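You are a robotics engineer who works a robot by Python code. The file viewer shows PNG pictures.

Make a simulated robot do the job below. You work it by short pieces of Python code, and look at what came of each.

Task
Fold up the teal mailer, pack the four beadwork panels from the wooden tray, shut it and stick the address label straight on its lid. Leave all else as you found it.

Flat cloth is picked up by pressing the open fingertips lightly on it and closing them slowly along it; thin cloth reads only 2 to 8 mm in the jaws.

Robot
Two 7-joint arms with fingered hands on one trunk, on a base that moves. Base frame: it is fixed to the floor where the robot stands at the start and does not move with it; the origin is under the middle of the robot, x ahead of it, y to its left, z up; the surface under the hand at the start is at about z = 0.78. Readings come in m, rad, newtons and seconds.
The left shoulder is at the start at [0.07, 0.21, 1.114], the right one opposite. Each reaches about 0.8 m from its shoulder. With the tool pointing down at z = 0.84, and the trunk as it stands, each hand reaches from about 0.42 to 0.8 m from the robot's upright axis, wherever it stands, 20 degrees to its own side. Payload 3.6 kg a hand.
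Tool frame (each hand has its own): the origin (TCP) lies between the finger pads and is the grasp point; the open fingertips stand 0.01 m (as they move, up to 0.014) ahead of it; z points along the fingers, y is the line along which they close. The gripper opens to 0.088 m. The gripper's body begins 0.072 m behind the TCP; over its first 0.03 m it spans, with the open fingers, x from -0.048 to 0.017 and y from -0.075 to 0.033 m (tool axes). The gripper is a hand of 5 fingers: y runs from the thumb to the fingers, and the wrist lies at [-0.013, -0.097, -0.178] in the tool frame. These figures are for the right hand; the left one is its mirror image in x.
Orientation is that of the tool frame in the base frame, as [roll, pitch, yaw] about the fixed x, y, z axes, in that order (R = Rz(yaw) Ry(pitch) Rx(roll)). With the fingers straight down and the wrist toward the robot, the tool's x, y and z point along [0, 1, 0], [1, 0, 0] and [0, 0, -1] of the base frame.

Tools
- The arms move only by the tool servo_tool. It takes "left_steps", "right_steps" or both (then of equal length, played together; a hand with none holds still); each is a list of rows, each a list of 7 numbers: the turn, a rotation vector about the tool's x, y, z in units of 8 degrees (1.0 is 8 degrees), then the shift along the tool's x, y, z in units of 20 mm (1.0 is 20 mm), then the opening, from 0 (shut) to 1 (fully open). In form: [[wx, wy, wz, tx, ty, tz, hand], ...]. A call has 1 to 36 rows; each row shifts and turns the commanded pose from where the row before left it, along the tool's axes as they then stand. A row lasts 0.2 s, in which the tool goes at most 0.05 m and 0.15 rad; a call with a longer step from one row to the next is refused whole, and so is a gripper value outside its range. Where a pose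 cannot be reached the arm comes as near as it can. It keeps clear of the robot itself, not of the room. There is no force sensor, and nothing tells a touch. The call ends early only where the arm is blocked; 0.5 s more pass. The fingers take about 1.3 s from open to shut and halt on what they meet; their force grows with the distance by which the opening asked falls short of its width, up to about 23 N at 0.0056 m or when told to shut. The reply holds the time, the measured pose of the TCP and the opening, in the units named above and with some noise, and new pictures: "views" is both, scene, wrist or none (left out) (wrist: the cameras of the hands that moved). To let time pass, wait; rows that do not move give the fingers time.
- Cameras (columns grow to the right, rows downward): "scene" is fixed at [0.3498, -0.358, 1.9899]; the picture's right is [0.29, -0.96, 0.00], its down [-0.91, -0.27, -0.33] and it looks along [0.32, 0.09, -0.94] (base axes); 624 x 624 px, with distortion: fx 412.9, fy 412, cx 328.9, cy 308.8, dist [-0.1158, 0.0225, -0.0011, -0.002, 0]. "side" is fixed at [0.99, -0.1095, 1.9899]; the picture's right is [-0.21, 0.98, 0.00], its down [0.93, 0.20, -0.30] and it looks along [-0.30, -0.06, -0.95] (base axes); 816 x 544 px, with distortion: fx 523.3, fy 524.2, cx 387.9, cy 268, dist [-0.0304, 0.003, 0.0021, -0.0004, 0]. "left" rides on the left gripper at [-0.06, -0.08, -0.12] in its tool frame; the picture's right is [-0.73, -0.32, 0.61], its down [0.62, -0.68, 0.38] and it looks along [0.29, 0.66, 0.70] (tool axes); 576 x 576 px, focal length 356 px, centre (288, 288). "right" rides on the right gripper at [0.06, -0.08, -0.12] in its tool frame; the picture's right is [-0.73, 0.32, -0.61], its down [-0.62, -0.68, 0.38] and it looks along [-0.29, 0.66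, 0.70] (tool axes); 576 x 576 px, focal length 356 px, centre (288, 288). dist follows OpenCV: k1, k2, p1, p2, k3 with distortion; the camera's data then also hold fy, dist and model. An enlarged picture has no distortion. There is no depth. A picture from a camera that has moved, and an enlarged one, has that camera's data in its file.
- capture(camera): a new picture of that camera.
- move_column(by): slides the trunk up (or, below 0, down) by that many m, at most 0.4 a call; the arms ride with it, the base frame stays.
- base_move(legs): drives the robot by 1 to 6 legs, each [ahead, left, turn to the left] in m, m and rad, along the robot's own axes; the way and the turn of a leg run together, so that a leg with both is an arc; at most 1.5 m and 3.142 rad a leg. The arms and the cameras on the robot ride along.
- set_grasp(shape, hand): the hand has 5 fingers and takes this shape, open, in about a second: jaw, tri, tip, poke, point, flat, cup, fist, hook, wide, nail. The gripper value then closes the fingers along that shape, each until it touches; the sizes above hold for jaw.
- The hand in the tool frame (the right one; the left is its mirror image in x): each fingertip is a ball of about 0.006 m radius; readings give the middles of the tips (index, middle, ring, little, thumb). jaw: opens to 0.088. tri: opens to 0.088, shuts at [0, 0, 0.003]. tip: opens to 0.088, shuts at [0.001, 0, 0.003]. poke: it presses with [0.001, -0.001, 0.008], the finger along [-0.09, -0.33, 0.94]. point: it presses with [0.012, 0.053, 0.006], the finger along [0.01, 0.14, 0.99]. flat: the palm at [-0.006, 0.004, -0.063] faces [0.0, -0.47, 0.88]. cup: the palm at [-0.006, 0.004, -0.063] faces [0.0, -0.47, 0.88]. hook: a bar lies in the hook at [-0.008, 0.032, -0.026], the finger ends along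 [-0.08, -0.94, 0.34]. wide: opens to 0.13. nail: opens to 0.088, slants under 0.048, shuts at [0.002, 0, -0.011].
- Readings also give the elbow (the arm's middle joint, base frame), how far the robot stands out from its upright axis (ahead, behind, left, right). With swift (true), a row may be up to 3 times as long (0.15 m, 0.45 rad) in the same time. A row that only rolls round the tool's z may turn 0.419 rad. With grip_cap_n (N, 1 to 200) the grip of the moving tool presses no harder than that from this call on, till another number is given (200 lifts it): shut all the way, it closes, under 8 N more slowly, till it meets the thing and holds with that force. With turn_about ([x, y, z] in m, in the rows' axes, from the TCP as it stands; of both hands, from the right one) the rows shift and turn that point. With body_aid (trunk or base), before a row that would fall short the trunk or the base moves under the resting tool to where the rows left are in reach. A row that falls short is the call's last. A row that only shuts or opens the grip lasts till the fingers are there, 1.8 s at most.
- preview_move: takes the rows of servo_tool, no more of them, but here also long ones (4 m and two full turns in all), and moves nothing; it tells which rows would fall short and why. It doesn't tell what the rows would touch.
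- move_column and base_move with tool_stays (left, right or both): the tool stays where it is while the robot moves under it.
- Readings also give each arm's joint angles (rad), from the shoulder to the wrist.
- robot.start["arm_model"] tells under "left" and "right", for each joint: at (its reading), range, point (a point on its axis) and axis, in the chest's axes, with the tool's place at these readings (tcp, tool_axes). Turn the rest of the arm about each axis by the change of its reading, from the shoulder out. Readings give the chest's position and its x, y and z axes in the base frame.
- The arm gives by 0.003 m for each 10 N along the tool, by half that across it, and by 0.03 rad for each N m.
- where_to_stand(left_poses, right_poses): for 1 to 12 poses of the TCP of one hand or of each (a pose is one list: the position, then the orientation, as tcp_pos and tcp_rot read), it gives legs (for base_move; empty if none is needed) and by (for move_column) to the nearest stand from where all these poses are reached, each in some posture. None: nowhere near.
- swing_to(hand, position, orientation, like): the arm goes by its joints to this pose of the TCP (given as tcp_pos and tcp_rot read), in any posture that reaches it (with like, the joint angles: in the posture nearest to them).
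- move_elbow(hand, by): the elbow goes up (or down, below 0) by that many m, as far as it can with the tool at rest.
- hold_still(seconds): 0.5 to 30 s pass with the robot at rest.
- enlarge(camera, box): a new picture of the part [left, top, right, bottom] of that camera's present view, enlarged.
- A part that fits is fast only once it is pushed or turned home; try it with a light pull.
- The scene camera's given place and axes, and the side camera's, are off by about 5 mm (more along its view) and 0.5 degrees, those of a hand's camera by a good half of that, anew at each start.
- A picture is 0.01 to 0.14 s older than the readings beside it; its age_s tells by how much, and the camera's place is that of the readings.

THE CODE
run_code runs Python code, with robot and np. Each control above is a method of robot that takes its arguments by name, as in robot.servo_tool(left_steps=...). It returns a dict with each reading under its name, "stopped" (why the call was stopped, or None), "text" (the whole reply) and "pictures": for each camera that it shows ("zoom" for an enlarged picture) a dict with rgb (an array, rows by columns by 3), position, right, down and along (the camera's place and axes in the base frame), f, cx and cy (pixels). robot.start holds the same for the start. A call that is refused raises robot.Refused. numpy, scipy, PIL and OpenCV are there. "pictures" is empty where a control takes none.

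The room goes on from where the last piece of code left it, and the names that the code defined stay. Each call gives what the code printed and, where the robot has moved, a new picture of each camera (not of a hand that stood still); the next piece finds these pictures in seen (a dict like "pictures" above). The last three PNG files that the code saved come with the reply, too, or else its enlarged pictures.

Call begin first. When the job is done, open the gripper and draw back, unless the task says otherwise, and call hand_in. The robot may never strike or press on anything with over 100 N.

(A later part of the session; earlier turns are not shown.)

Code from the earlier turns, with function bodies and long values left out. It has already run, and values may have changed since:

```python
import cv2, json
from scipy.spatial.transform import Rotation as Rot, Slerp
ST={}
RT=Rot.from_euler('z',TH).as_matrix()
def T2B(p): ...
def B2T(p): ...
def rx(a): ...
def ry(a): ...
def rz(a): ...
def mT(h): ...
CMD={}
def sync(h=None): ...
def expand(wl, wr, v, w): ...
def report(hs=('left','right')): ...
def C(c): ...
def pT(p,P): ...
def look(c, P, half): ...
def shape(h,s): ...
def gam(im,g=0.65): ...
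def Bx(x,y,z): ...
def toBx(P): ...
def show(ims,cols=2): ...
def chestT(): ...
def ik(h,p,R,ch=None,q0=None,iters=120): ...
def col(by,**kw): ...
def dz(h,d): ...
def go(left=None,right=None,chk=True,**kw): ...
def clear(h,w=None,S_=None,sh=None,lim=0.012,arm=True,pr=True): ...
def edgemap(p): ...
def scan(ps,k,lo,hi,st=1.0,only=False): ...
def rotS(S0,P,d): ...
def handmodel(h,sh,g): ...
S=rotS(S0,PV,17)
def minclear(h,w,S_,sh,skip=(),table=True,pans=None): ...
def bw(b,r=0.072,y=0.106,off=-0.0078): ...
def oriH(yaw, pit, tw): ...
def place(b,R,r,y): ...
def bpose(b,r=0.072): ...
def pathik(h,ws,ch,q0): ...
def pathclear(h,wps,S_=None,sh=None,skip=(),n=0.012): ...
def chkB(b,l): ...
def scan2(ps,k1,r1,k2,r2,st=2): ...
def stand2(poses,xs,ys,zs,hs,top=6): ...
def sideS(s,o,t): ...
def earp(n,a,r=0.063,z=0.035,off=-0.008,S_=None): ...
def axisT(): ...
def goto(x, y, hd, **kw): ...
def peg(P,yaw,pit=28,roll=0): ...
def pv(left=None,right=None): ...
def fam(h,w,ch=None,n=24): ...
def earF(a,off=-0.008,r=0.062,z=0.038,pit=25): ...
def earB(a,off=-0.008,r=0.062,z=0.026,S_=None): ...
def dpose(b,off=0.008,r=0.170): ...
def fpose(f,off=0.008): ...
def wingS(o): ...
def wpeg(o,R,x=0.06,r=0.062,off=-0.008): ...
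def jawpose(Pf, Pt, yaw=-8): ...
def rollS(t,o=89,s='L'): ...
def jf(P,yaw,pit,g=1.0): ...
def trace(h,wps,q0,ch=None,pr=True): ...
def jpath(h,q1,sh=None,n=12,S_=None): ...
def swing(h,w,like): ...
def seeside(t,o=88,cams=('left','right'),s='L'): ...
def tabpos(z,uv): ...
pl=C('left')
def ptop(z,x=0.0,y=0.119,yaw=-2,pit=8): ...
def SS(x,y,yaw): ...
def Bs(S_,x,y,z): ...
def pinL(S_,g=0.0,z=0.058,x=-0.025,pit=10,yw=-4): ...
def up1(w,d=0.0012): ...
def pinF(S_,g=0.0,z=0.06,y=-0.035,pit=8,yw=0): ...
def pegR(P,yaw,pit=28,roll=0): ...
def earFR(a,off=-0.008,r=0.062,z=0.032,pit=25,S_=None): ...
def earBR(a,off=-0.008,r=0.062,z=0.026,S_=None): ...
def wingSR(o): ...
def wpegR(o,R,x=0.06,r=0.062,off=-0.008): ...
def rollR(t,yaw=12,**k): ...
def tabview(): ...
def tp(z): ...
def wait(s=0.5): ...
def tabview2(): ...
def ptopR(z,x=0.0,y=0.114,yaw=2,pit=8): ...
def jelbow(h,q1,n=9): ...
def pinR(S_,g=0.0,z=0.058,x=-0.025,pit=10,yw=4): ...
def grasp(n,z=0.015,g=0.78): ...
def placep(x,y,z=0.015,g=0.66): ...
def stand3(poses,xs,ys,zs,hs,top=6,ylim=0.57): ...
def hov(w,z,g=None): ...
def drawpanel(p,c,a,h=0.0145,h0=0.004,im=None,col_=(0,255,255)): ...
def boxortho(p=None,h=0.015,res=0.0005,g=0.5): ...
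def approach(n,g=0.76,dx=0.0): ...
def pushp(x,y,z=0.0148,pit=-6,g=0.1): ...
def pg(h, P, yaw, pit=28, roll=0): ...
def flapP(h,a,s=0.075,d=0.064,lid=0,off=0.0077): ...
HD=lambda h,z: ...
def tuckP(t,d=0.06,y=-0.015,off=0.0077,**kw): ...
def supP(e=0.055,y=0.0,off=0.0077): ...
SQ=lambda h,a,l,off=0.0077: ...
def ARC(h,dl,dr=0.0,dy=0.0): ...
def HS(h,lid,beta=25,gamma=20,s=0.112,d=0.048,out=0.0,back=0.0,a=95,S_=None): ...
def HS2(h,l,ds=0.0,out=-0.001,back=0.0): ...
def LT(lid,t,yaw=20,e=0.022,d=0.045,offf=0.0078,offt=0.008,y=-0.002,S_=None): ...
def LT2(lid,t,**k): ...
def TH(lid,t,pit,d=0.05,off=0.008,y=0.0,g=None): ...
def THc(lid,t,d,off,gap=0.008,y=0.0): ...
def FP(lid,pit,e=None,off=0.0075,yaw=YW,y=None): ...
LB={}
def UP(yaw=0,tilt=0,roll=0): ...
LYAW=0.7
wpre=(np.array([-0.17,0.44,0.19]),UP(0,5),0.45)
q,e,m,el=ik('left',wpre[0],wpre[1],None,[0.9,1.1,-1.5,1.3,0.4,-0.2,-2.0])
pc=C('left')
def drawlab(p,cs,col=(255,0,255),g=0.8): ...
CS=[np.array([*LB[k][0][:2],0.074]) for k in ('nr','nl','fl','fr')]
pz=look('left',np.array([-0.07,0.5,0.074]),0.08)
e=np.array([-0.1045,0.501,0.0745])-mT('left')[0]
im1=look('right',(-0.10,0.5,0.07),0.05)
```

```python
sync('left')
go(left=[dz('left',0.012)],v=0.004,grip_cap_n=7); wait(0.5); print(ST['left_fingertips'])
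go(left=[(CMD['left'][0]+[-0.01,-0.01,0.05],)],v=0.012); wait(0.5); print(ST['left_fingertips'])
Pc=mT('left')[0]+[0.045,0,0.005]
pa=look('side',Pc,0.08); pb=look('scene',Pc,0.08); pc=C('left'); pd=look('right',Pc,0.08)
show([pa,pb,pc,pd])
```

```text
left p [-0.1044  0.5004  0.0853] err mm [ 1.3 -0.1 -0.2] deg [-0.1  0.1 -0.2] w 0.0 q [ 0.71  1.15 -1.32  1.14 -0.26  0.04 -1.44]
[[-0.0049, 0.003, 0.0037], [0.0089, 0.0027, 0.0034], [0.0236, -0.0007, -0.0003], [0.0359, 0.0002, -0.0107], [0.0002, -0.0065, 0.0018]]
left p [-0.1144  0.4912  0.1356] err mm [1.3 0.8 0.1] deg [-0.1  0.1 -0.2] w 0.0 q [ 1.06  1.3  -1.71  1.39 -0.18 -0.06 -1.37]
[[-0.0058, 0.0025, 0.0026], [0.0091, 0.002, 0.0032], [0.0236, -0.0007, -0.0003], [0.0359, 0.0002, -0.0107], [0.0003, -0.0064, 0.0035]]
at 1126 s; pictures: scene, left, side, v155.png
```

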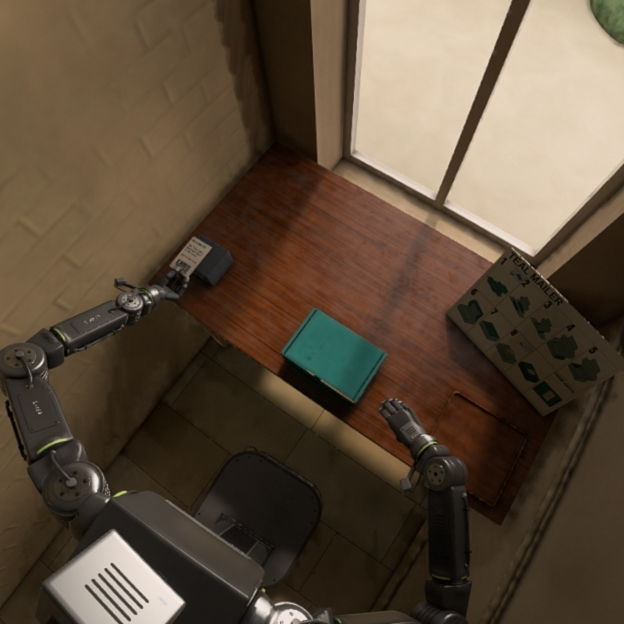

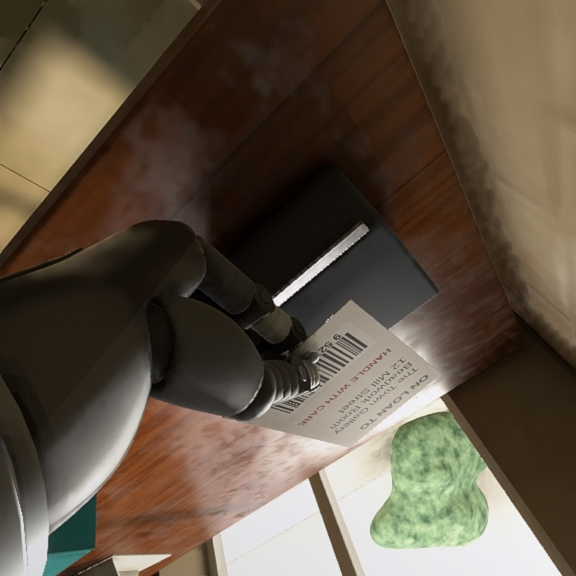

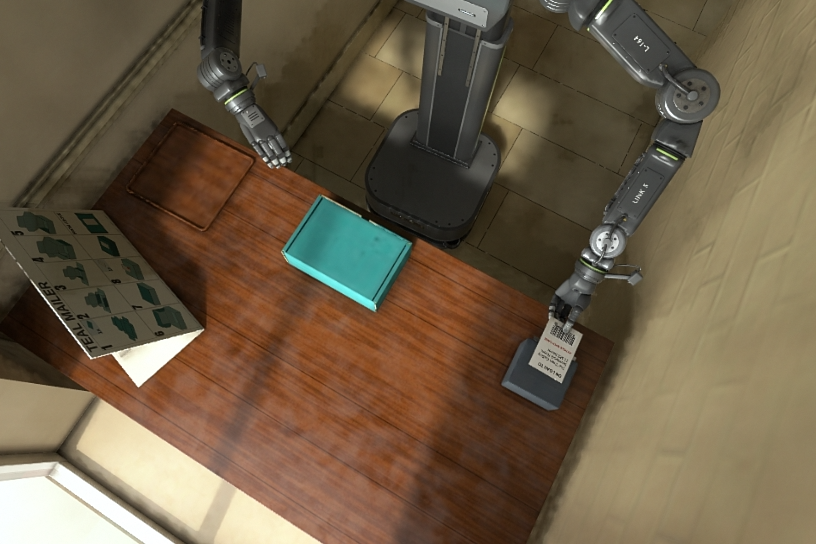

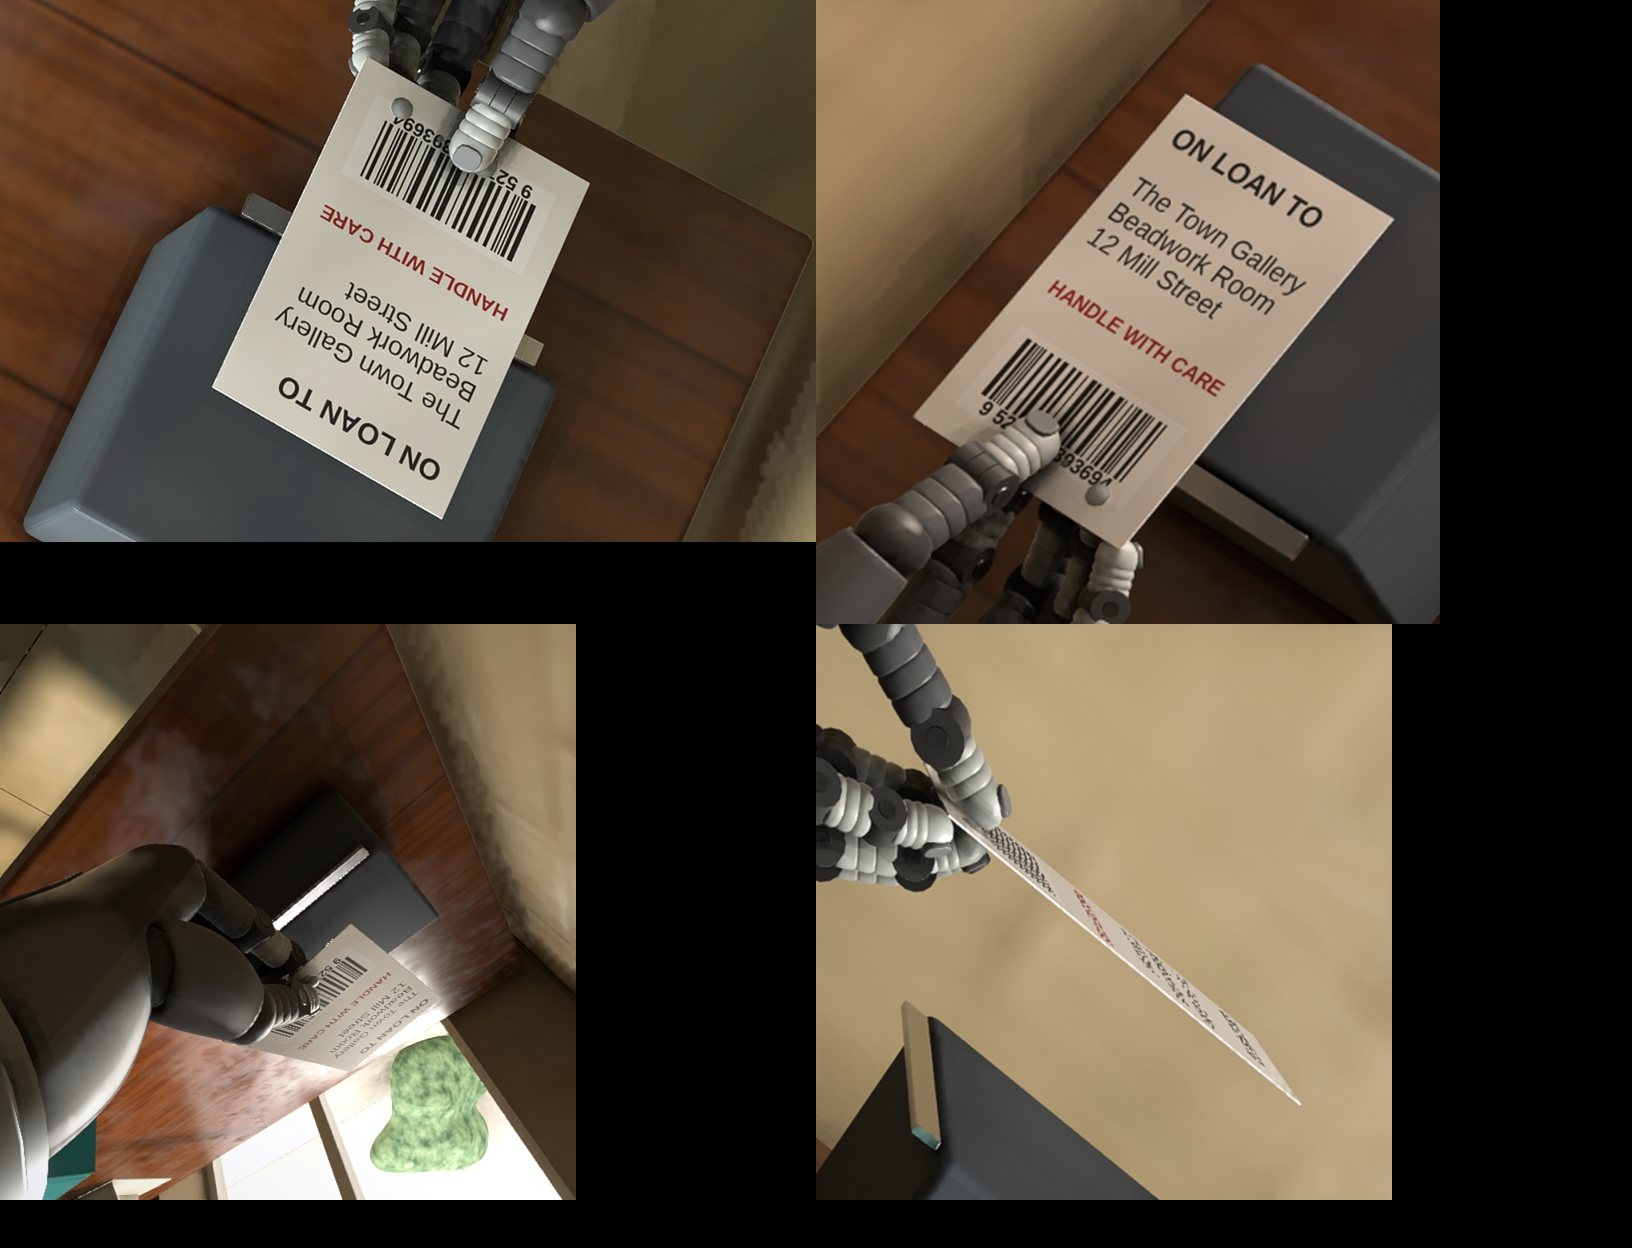

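```python
LW,LL=0.0762,0.1143
LM=np.array([[-LL/2,-LW/2,0],[-LL/2,LW/2,0],[LL/2,LW/2,0],[LL/2,-LW/2,0]])  # nr nl fl fr
from scipy.optimize import least_squares
def labfit(obs,x0):
    def res(x):
        R=Rot.from_rotvec(x[3:]).as_matrix(); o=[]
        for p,i,u,v in obs:
            P=x[:3]+R@LM[i]; d=(T2B(P)-p['position'])@p['along']; o+=list((pT(p,P)-[u,v])*d/p['f'])
        return o
    r=least_squares(res,x0); print('rms mm',np.round(np.sqrt(np.mean(np.square(r.fun)))*1000,2)); return r.x[:3],Rot.from_rotvec(r.x[3:]).as_matrix()
obs=[(pa,0,369,58),(pa,1,589,183),(pa,2,442,518),(pa,3,213,387),(pb,0,311,546),(pb,1,98,416),(pb,2,370,94),(pb,3,578,219),(pd,3,485,481),(pc,1,350,300)]
Lp,LR=labfit(obs,np.r_[Pc,0,0,0]); print(Lp,Rot.from_matrix(LR).as_euler('xyz',degrees=True))
p_,R_=mT('left'); Lpt=R_.T@(Lp-p_); LRt=R_.T@LR; print('in tool',Lpt); print(np.round(LRt,3))
CSn=[Lp+LR@m for m in LM]
show([drawlab(pc,CSn),drawlab(pd,CSn)])
```

```text
rms mm 0.96
[-0.0659  0.4903  0.1388] [-5.783  -1.0573  0.5174]
in tool [ 0.0018 -0.0033  0.0484]
[[ 0.009 -0.995 -0.099]
 [-0.02   0.099 -0.995]
 [ 1.     0.011 -0.019]]
at 1126 s; pictures: v156.png
```

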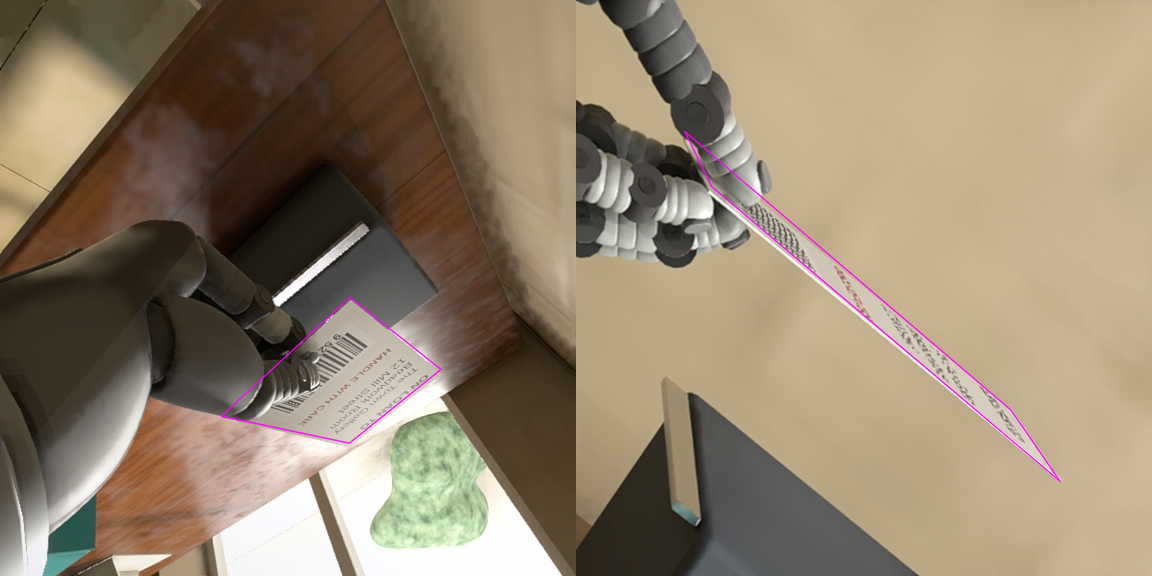

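```python
LIDZ=0.0862
def LABP(tilt,up=0.0,dx=0.0,dy=0.0,dyaw=0.0,droll=0.0,g=0.0):
    RL=rz(S['yaw']+dyaw)@ry(tilt)@rx(droll); far=Bx(0.0007+LL/2+dx,-0.0197+dy,LIDZ+0.0008+up); c=far-RL@[LL/2,0,0]
    R=RL@LRt.T; return (c-R@Lpt,R,g)
for t in (14,16,18):
    print(t,np.round(toBx(LABP(t)[0]),4),end=' '); clear('left',LABP(t),S,'jaw',0.015,arm=False)
shape('right','point'); sync()
wl=[((-0.12,0.38,0.17),UP(0,5),0.0),((-0.11,0.12,0.17),UP(0,12),0.0),LABP(16,0.05),LABP(16,0.025)]
out=expand(wl,None,0.05,0.2)['left']; tr=trace('left',out+[LABP(16)],ST['left_joint angles'],pr=False); print(np.round(tr[-1][0],2),min(t[2] for t in tr),max(t[1] for t in tr))
if pv(left=wl):
    go(left=wl,v=0.02); wait(0.8); sync('left'); go(left=wl[-1:]); wait(0.5)
    Pc=Bx(0,0,0.1)
    pa=look('side',Pc,0.14); pb=look('scene',Pc,0.16); pc=C('left'); pd=C('right')
    p_,R_=mT('left'); CSn=[p_+R_@(Lpt+LRt@m) for m in LM]
    show([drawlab(p,CSn) for p in (pa,pb,pc,pd)])
```

```text
14 [-0.0452 -0.0181  0.1104] left f2/F:3 f1/F:4 f3/F:4 f2/lid:5 f2/tuck:5 f0/F:6 f1/lid:6 f1/tuck:6 f0/lid:7 f0/tuck:7 f3/lid:8 f3/tuck:8
16 [-0.0443 -0.0181  0.114 ] left f2/F:8 f3/F:8 f1/F:9 f0/F:10 f1/lid:10 f2/lid:10 f2/tuck:10 f1/tuck:11 f0/lid:12 f0/tuck:12 f3/lid:12 f3/tuck:12
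18 [-0.0433 -0.0181  0.1175] left f2/F:13 f3/F:13 f1/F:14 f2/lid:14 f2/tuck:14
right point 0.0001 [[0.0121, 0.0559, -0.0007], [-0.0075, -0.0075, -0.0431], [-0.0209, -0.0092, -0.0477], [-0.0328, -0.0091, -0.0504], [0.0213, 0.0332, -0.0222]]
[ 1.35  0.15 -2.    1.55  0.65 -1.2  -1.47] 0.18131020805224196 6.180638791639459e-09
14 rows: every row is in reach
left p [-0.1067 -0.0301  0.1397] err mm [-2.2 -0.6  0.7] deg [ 0.  -0.  -0.2] w 0.0 q [ 1.42  0.16 -2.01  1.62  0.7  -1.22 -1.45]
left p [-0.1034 -0.031   0.139 ] err mm [ 1.1 -1.4  0. ] deg [ 0.  -0.  -0.2] w 0.0 q [ 1.42  0.16 -2.01  1.61  0.7  -1.21 -1.45]
at 1137 s; pictures: scene, right, left, side, v157.png
```

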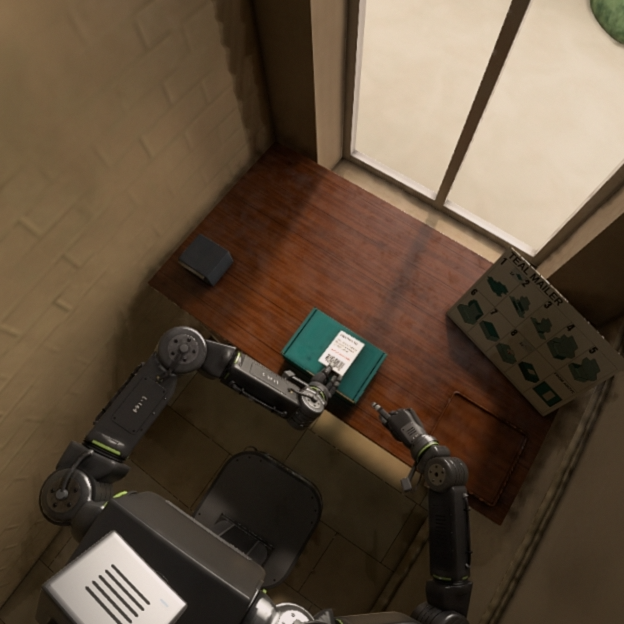

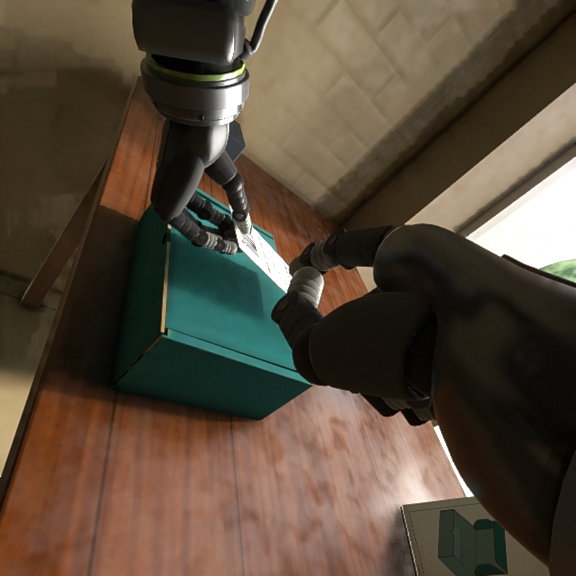

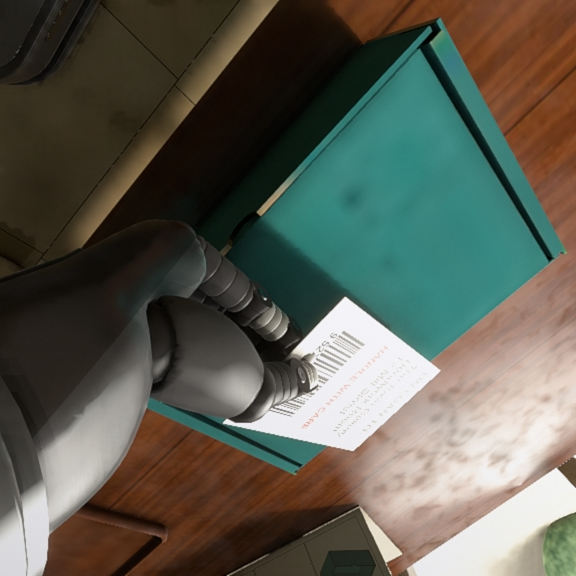

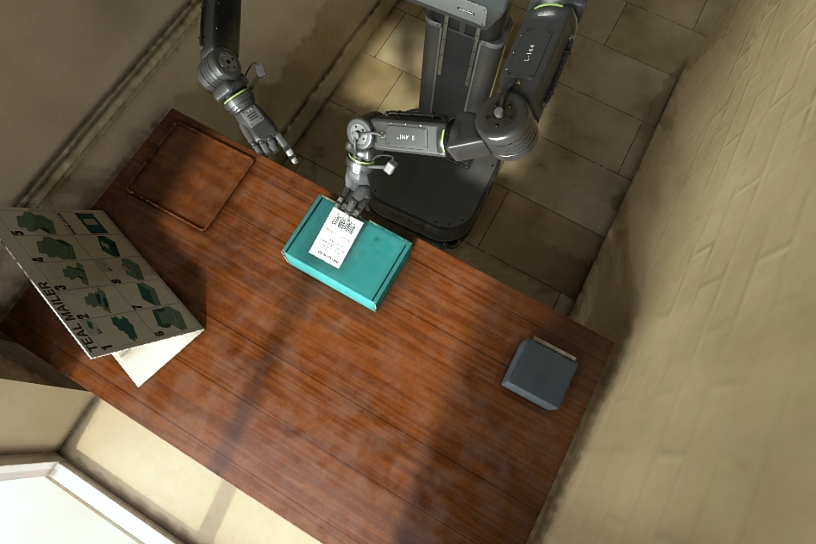

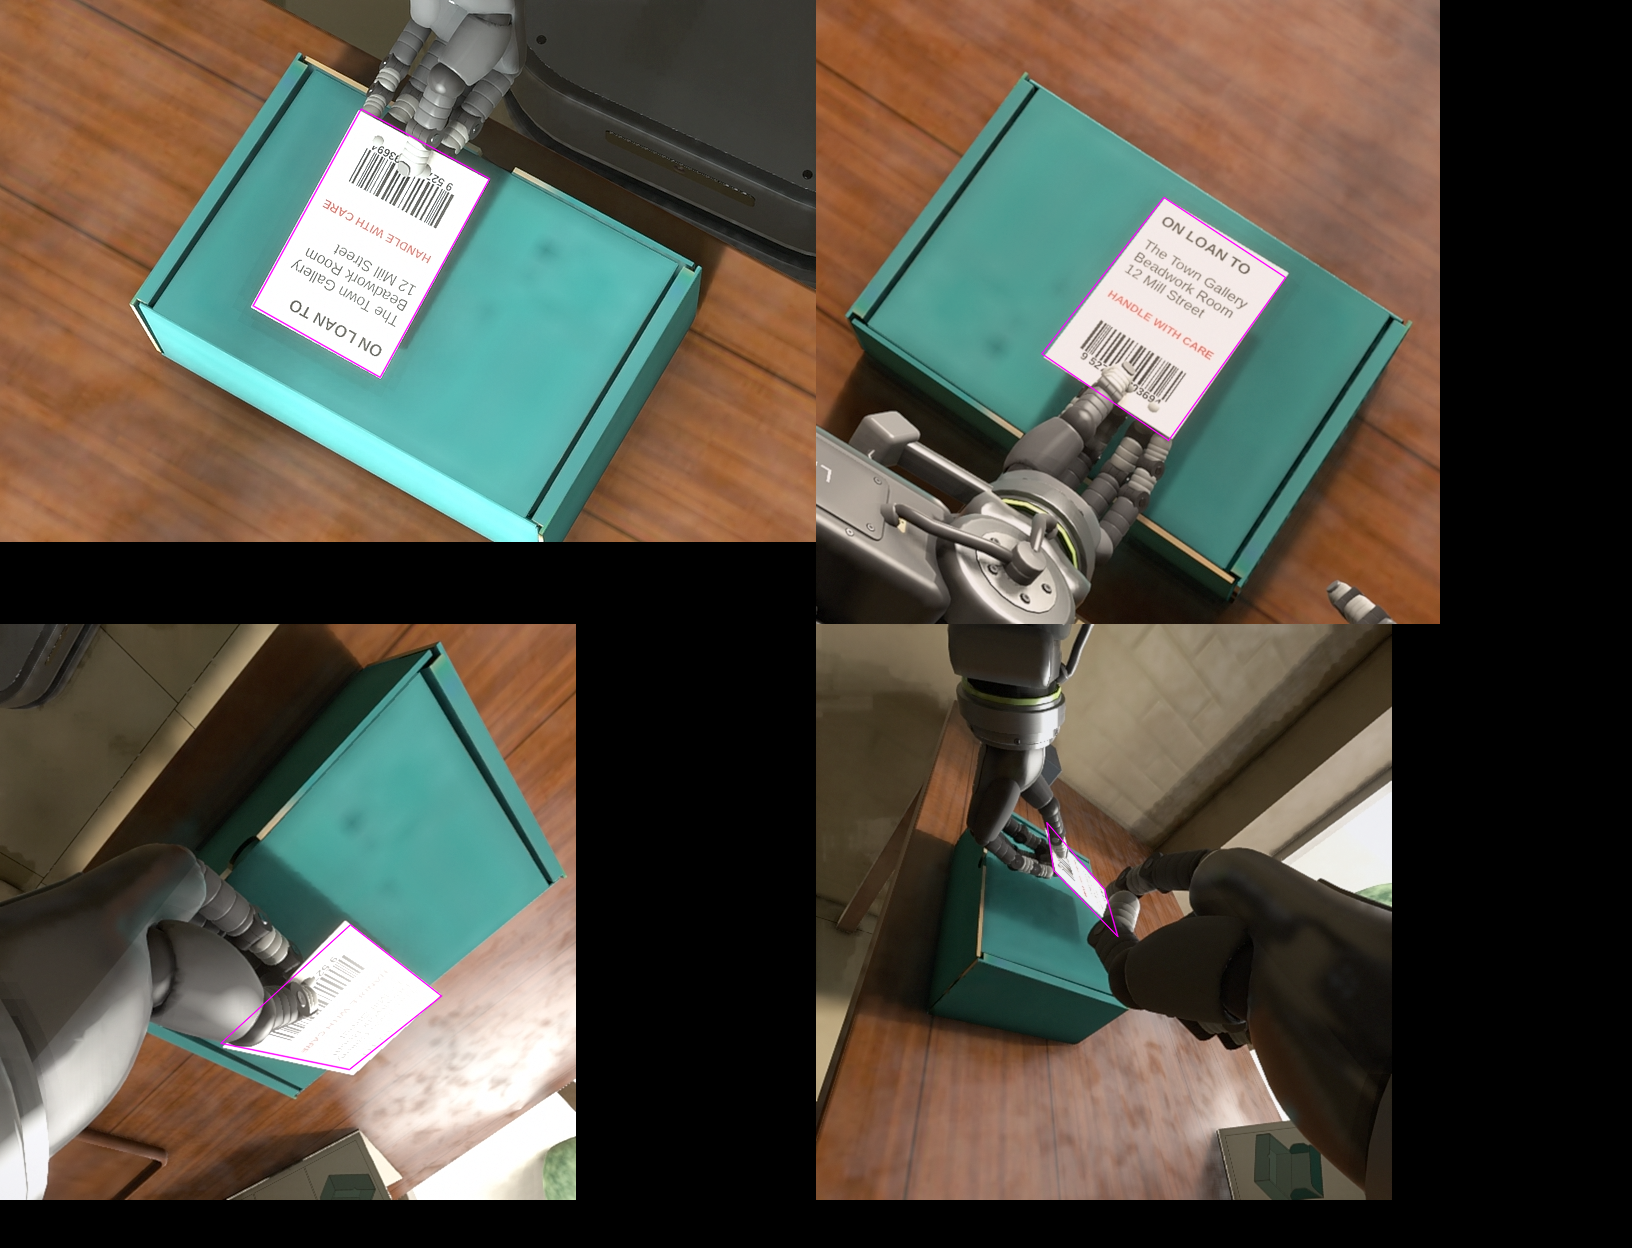

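```python
from scipy.ndimage import map_coordinates, gaussian_filter
def labedge(ps,Lp,LR,rngs=(0.006,0.003,0.002),flat=False):
    x=np.r_[Lp,Rot.from_matrix(LR).as_rotvec()]
    E=[(0,1,np.r_[np.linspace(0.85,0.96,4)]),(1,2,np.linspace(0.08,0.95,20)),(2,3,np.r_[np.linspace(0.05,0.95,16)]),(3,0,np.linspace(0.05,0.85,20))]
    if flat: E[0]=(0,1,np.linspace(0.05,0.95,16))
    Ws=[gaussian_filter(p['rgb'][...,0].astype(float),0.8) for p in ps]
    for rng in rngs:
        R=Rot.from_rotvec(x[3:]).as_matrix(); obs=[]
        for p,Wt in zip(ps,Ws):
            for a,b,ts in E:
                for t in ts:
                    m=LM[a]*(1-t)+LM[b]*t; P=x[:3]+R@m; uv=pT(p,P); tg=pT(p,P+0.002*R@(LM[b]-LM[a])/np.linalg.norm(LM[b]-LM[a]))-uv; n=np.array([tg[1],-tg[0]]); n/=np.linalg.norm(n)
                    if n@(uv-pT(p,x[:3]))<0: n=-n
                    sc=p['f']/((T2B(P)-p['position'])@p['along']); s=np.arange(-rng*sc,rng*sc,0.25); pts=uv+s[:,None]*n
                    if pts.min()<1 or pts[:,0].max()>Wt.shape[1]-2 or pts[:,1].max()>Wt.shape[0]-2: continue
                    v=map_coordinates(Wt,[pts[:,1]-0.5,pts[:,0]-0.5],order=1); gr=-np.gradient(v); i=gr.argmax()
                    if gr[i]>4 and v[:max(i-6,1)].max()>170: obs.append((p,m,n,pts[i],sc))
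        def res(x):
            R=Rot.from_rotvec(x[3:]).as_matrix(); return [(pT(p,x[:3]+R@m)-q)@n/sc for p,m,n,q,sc in obs]
        r=least_squares(res,x,loss='soft_l1',f_scale=0.0005); x=r.x
    LR=Rot.from_rotvec(x[3:]).as_matrix()
    print('n',len(obs),'med mm %.2f'%(1000*np.median(np.abs(r.fun))),'centre',np.round(toBx(x[:3]),4),'rpy',np.round(Rot.from_matrix(rz(-S['yaw'])@LR).as_euler('xyz',degrees=True),2))
    return x[:3],LR
def gaps(p,z=0.0862):
    xr=(-0.07,0.07); res=0.0002; Rb=RT@rz(S['yaw']); o=T2B(Bx(0,0,0)); out=[]
    for sg in (1,-1):
        xs=np.linspace(-0.068,0.068,35); ys=np.arange(0.108,0.122,0.0001)*sg; yy=[]
        for x in xs:
            uv=pT(p,np.array([Bx(x,y,z) for y in ys])); v=map_coordinates(p['rgb'][...,1].astype(float),[uv[:,1]-0.5,uv[:,0]-0.5],order=1); wv=np.clip((np.median(v)+v.min())/2-v,0,None); yy.append((wv*ys).sum()/(wv.sum()+1e-9))
        k=np.polyfit(xs,yy,1); out.append((np.degrees(k[0]),k[1],np.std(np.polyval(k,xs)-yy)))
    print('gap lines (deg,y,sd)',np.round(out,4).tolist()); return out
PR=(-64,12,0)
go(right=[pg('right',Bx(0.02,-0.16,0.17),*PR),pg('right',Bx(0.075,-0.09,0.14),*PR)],v=0.02); wait(0.5)
pa=look('side',Pc,0.16); pb=look('scene',Pc,0.17); pc=C('left'); pd=C('right')
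gaps(pa); gaps(pb)
p_,R_=mT('left'); Lp,LR=labedge([pa,pb,pc,pd],p_+R_@Lpt,R_@LRt)
print(np.round([toBx(Lp+LR@m) for m in LM],4))
Lp2,LR2=labedge([pa,pb],Lp,LR)
CSn=[Lp+LR@m for m in LM]
show([drawlab(p,CSn,g=1.0) for p in (pa,pb,pc,pd)])
```

```text
right p [-0.0013 -0.1553  0.1277] err mm [-2.5  0.1 -0.5] deg [0.3 0.2 0. ] w 0.0805 q [ 0.96  0.44 -0.88  0.89  1.62 -0.94 -1.03]
gap lines (deg,y,sd) [[0.0446, 0.1166, 0.0], [-0.8571, -0.1122, 0.0009]]
gap lines (deg,y,sd) [[0.2567, 0.114, 0.0], [-0.0417, -0.1145, 0.0004]]
n 235 med mm 0.36 centre [ 0.0041 -0.0197  0.1285] rpy [-3.6  14.37  0.29]
[[-0.0504 -0.058   0.145 ]
 [-0.052   0.018   0.1404]
 [ 0.0587  0.0186  0.112 ]
 [ 0.0603 -0.0574  0.1166]]
n 120 med mm 0.26 centre [ 0.0038 -0.02    0.1256] rpy [-3.47 13.41  0.34]
at 1141 s; pictures: scene, right, side, v158.png
```

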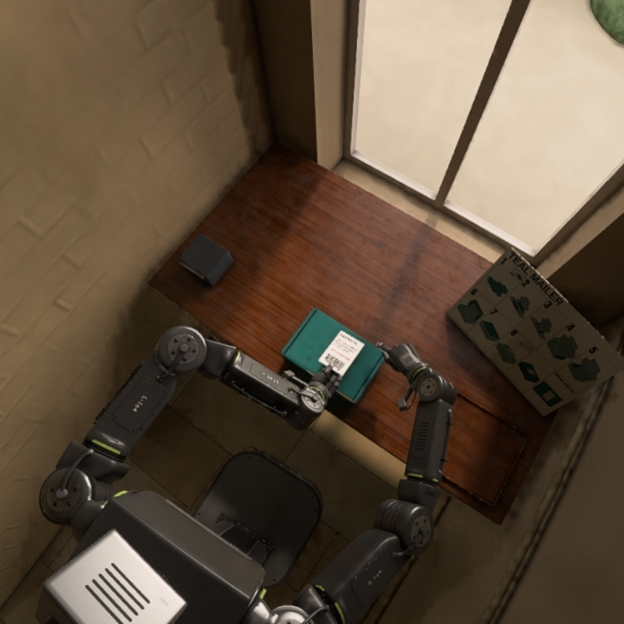

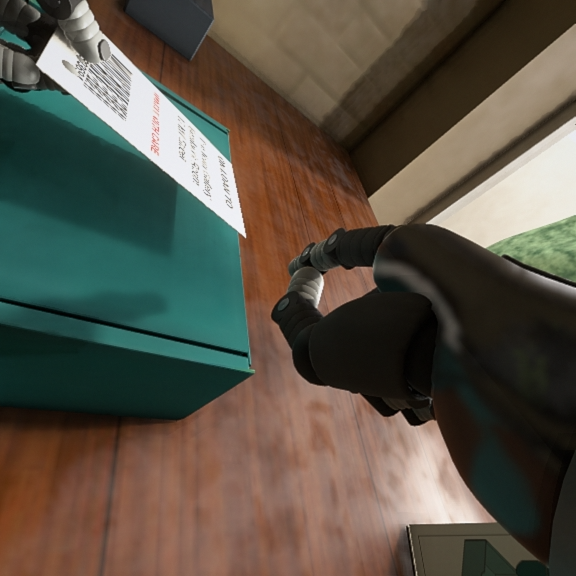

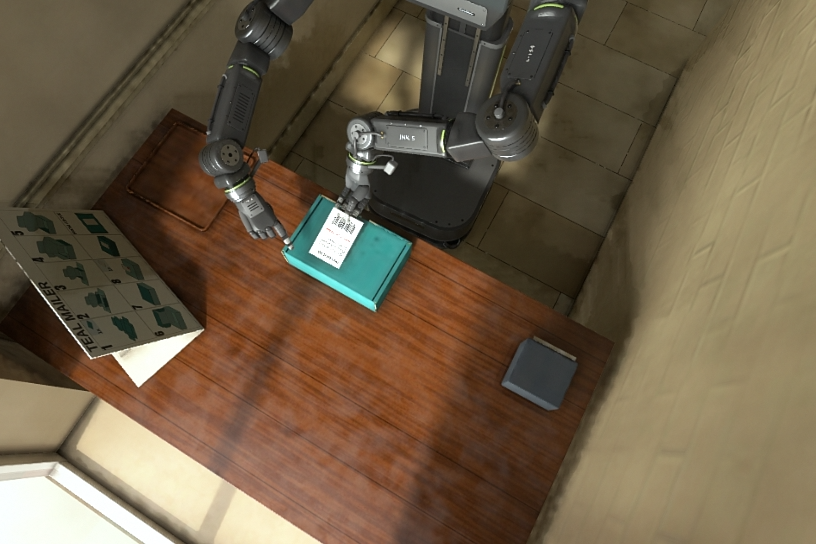

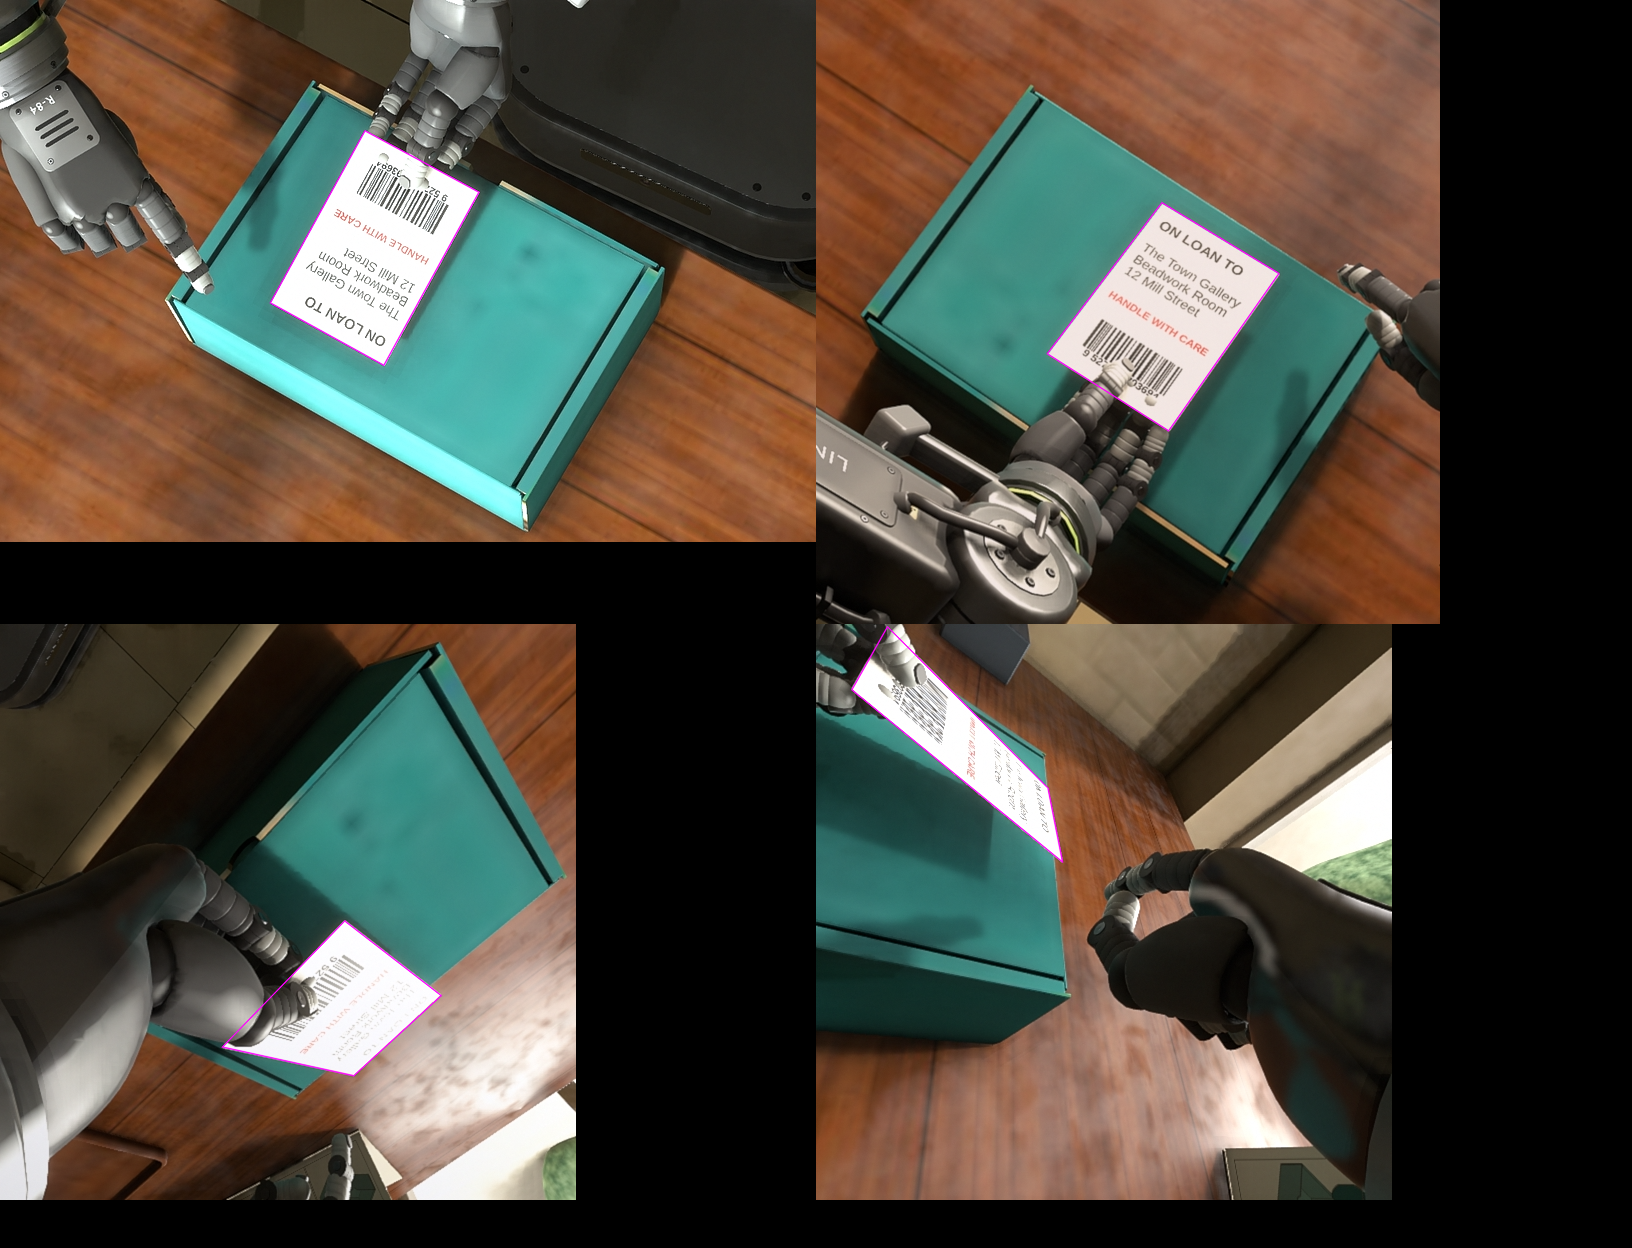

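```python
S['y']+=0.0006
p_,R_=mT('left'); Lpt=R_.T@(Lp-p_); LRt=R_.T@LR
clear('left',LABP(16),S,'jaw',0.015,arm=False)
sync('left'); go(left=[LABP(16,0.02),LABP(16,0.006)],v=0.005); wait(0.8)
go(right=[pg('right',Bx(0.056,-0.03,0.125),*PR)],v=0.015); wait(0.5)
def mlab(flat=False,cams=('left','right')):
    global Lp,LR,pl
    pl=[look('side',Pc,0.15),look('scene',Pc,0.16)]+[C(c) for c in cams]
    if flat: Lp,LR=labedge(pl,Lp,LR,flat=True)
    else: p_,R_=mT('left'); Lp,LR=labedge(pl,p_+R_@Lpt,R_@LRt)
    cs=np.array([toBx(Lp+LR@m) for m in LM]); print(np.round(cs,4).tolist(),'far edge yaw %.2f'%np.degrees(np.arctan2(cs[3,0]-cs[2,0],cs[2,1]-cs[3,1]))); return cs
cs=mlab(); show([drawlab(p,[Lp+LR@m for m in LM],g=1.0) for p in pl])
```

```text
left f2/F:9 f3/F:9 f1/F:11 f2/lid:11 f2/tuck:11 f0/F:13 f1/lid:13 f1/tuck:13 f3/lid:13 f3/tuck:13 f0/lid:15 f0/tuck:15
left p [-0.1045 -0.029   0.1202] err mm [ 0.5 -0.8 -1.2] deg [ 0.1 -0.3  0.1] w 0.0 q [ 1.4   0.13 -2.04  1.55  0.72 -1.21 -1.5 ]
right p [-0.0198 -0.0938  0.1141] err mm [-2.6  0.8  0.9] deg [0.3 0.1 0. ] w 0.0805 q [ 0.93  0.4  -0.98  1.    1.54 -0.83 -0.87]
n 224 med mm 0.54 centre [ 0.0031 -0.0206  0.1081] rpy [-0.12 15.08 -0.83]
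[[-0.0526, -0.0579, 0.123], [-0.0515, 0.0183, 0.1229], [0.0588, 0.0167, 0.0932], [0.0578, -0.0595, 0.0933]] far edge yaw -0.80
at 1145 s; pictures: scene, right, left, side, v159.png
```

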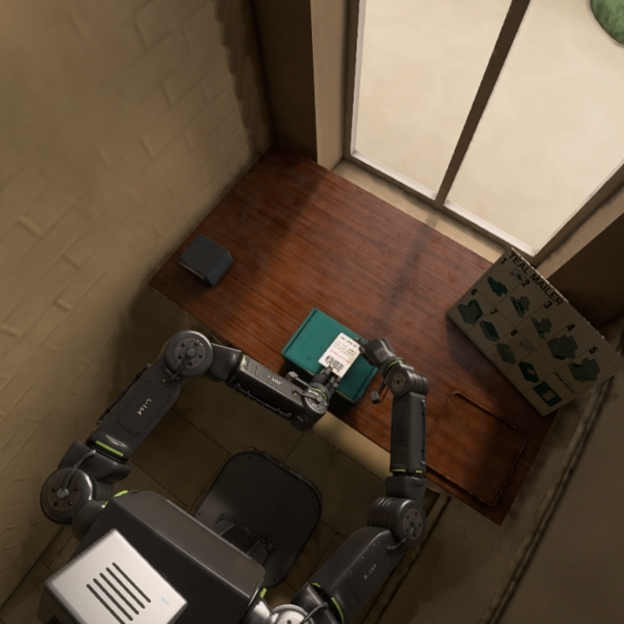

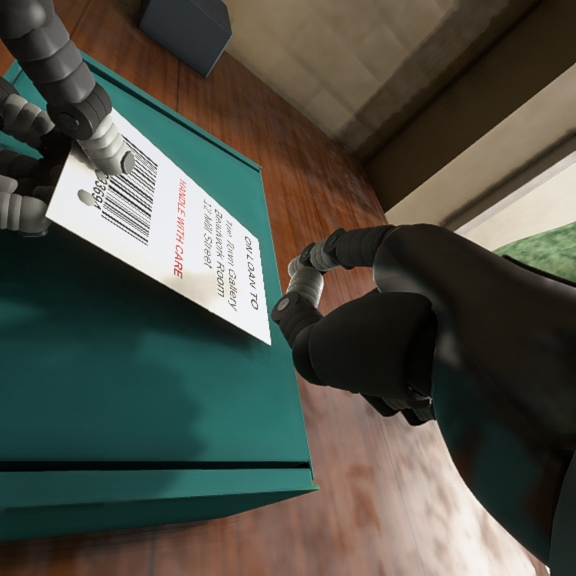

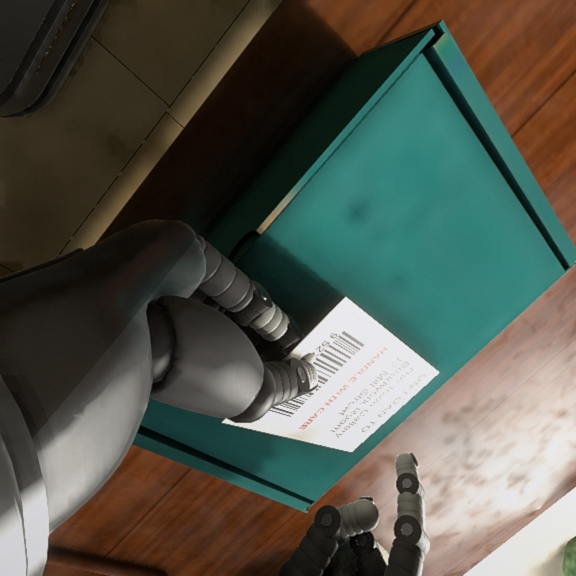

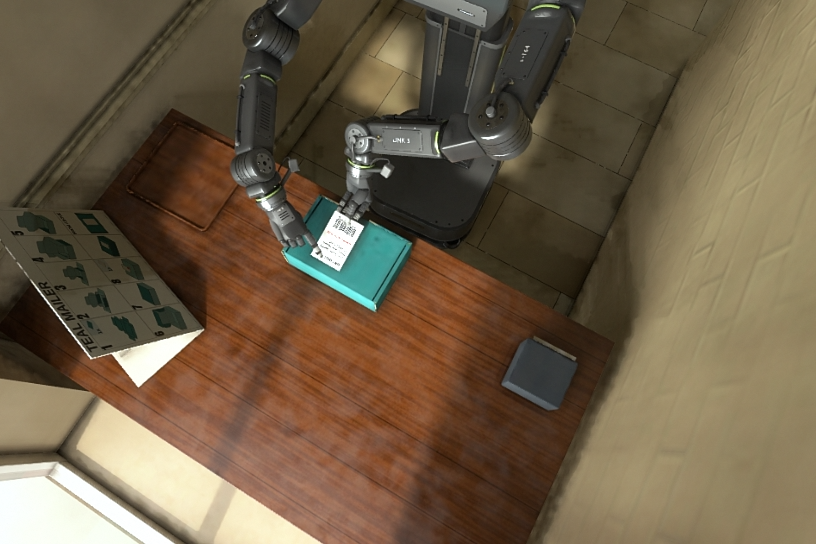

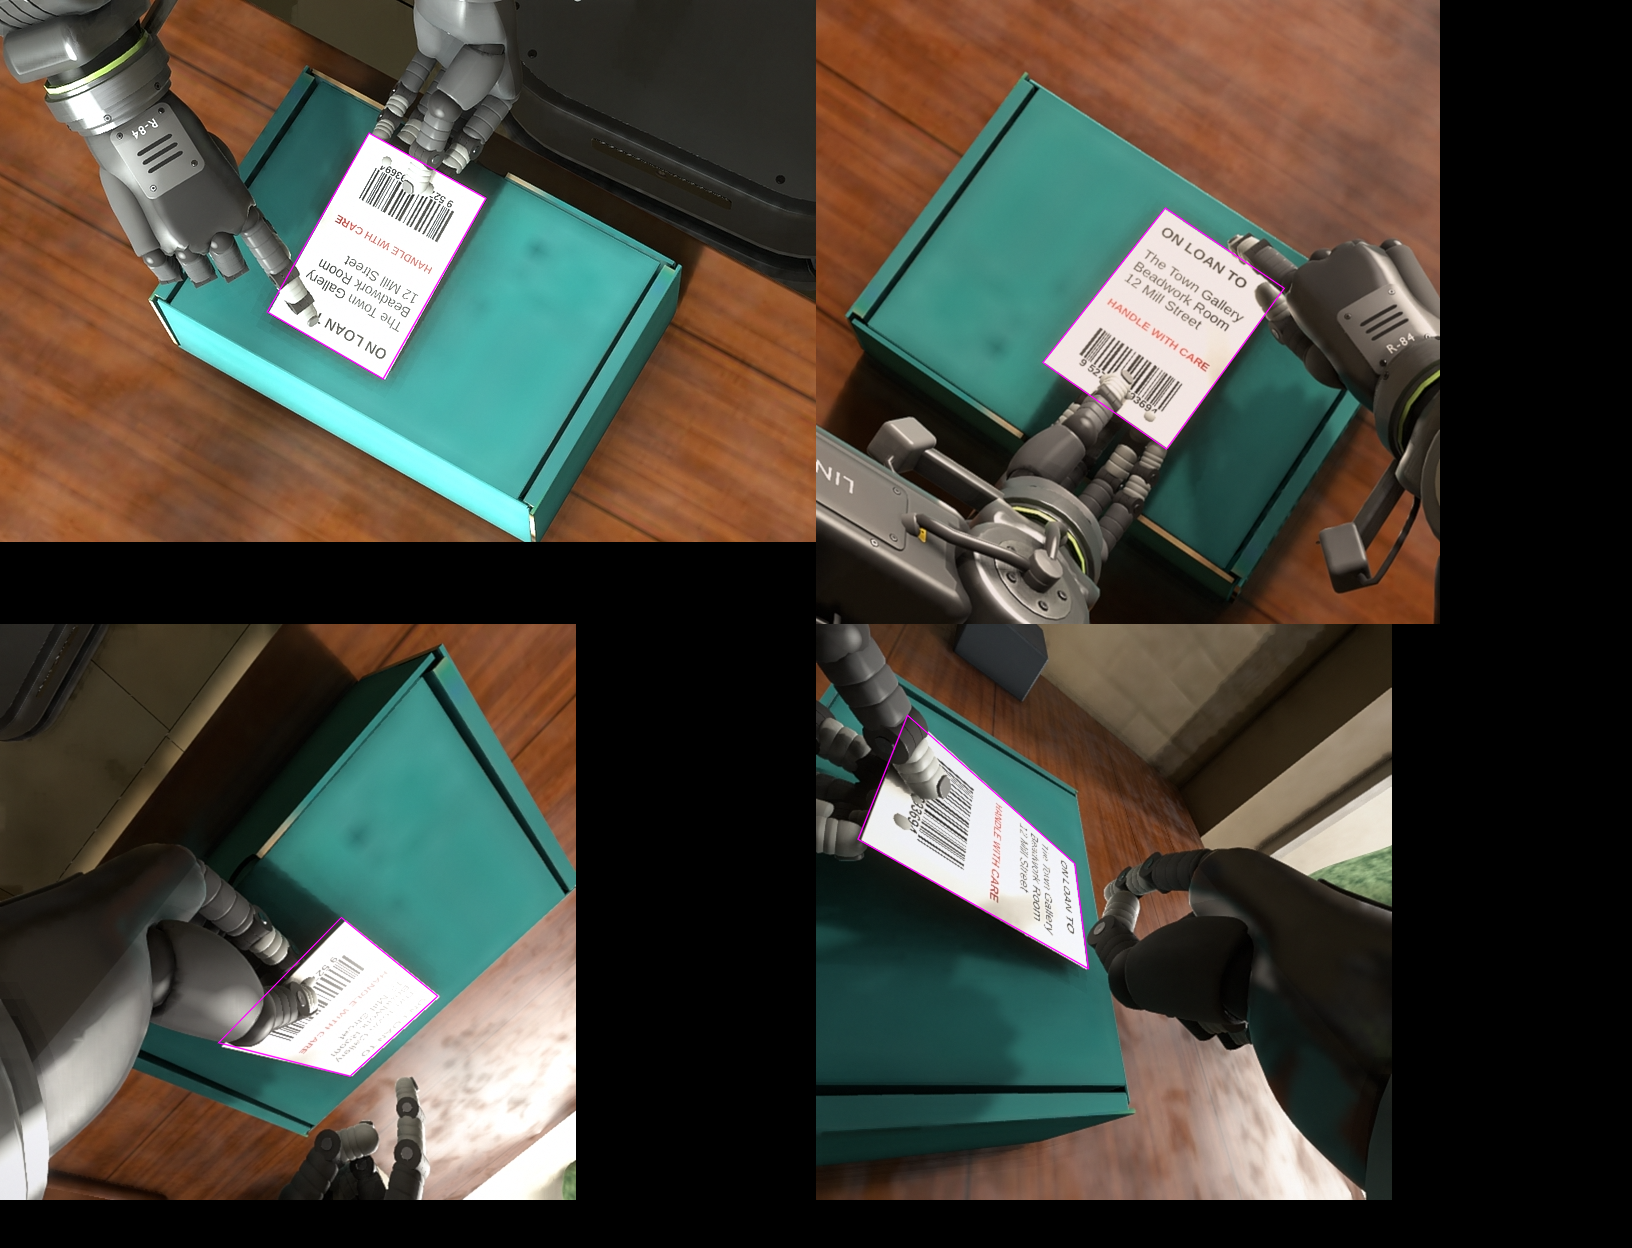

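```python
Lf,Rf=labedge(pl[:2],Lp,LR); csf=np.array([toBx(Lf+Rf@m) for m in LM]); fy=np.degrees(np.arctan2(csf[3,0]-csf[2,0],csf[2,1]-csf[3,1])); print('fixed only: far yaw',fy,csf[2:].mean(0))
dy_=-(0.5*fy+0.5*(-0.8))+0.1; print('correct by',dy_)
p0,R0c=CMD['left']; far=Lp+LR@[LL/2,0,0]; tgt=Bx(0.0578,-0.0197,0.0875)
Q=rz(dy_); 
go(left=[(far+Q@(p0-far)+(tgt-far)*[1,1,0.3],Q@R0c)],v=0.003,quiet=True)
go(left=[(far+Q@(p0-far)+(tgt-far),Q@R0c)],v=0.002); wait(0.6)
cs=mlab()
show([drawlab(p,[Lp+LR@m for m in LM],g=1.0) for p in pl[:2]]+[pl[2],pl[3]])
```

```text
n 114 med mm 0.31 centre [ 0.0028 -0.0206  0.1055] rpy [ 0.61 15.33 -0.68]
fixed only: far yaw -0.8435000409698286 [ 0.0579 -0.0213  0.0904]
correct by 0.9217500204849143
left p [-0.1071 -0.0296  0.1144] err mm [-1.6 -1.6 -1.3] deg [ 0.1 -0.3  0.1] w 0.0 q [ 1.4   0.11 -2.06  1.54  0.73 -1.21 -1.48]
n 233 med mm 0.48 centre [ 0.0017 -0.0195  0.1022] rpy [ 0.36 15.32  0.26]
[[-0.0533, -0.0578, 0.117], [-0.0535, 0.0184, 0.1175], [0.0567, 0.0189, 0.0873], [0.057, -0.0573, 0.0868]] far edge yaw 0.17
at 1147 s; pictures: scene, left, side, v160.png
```

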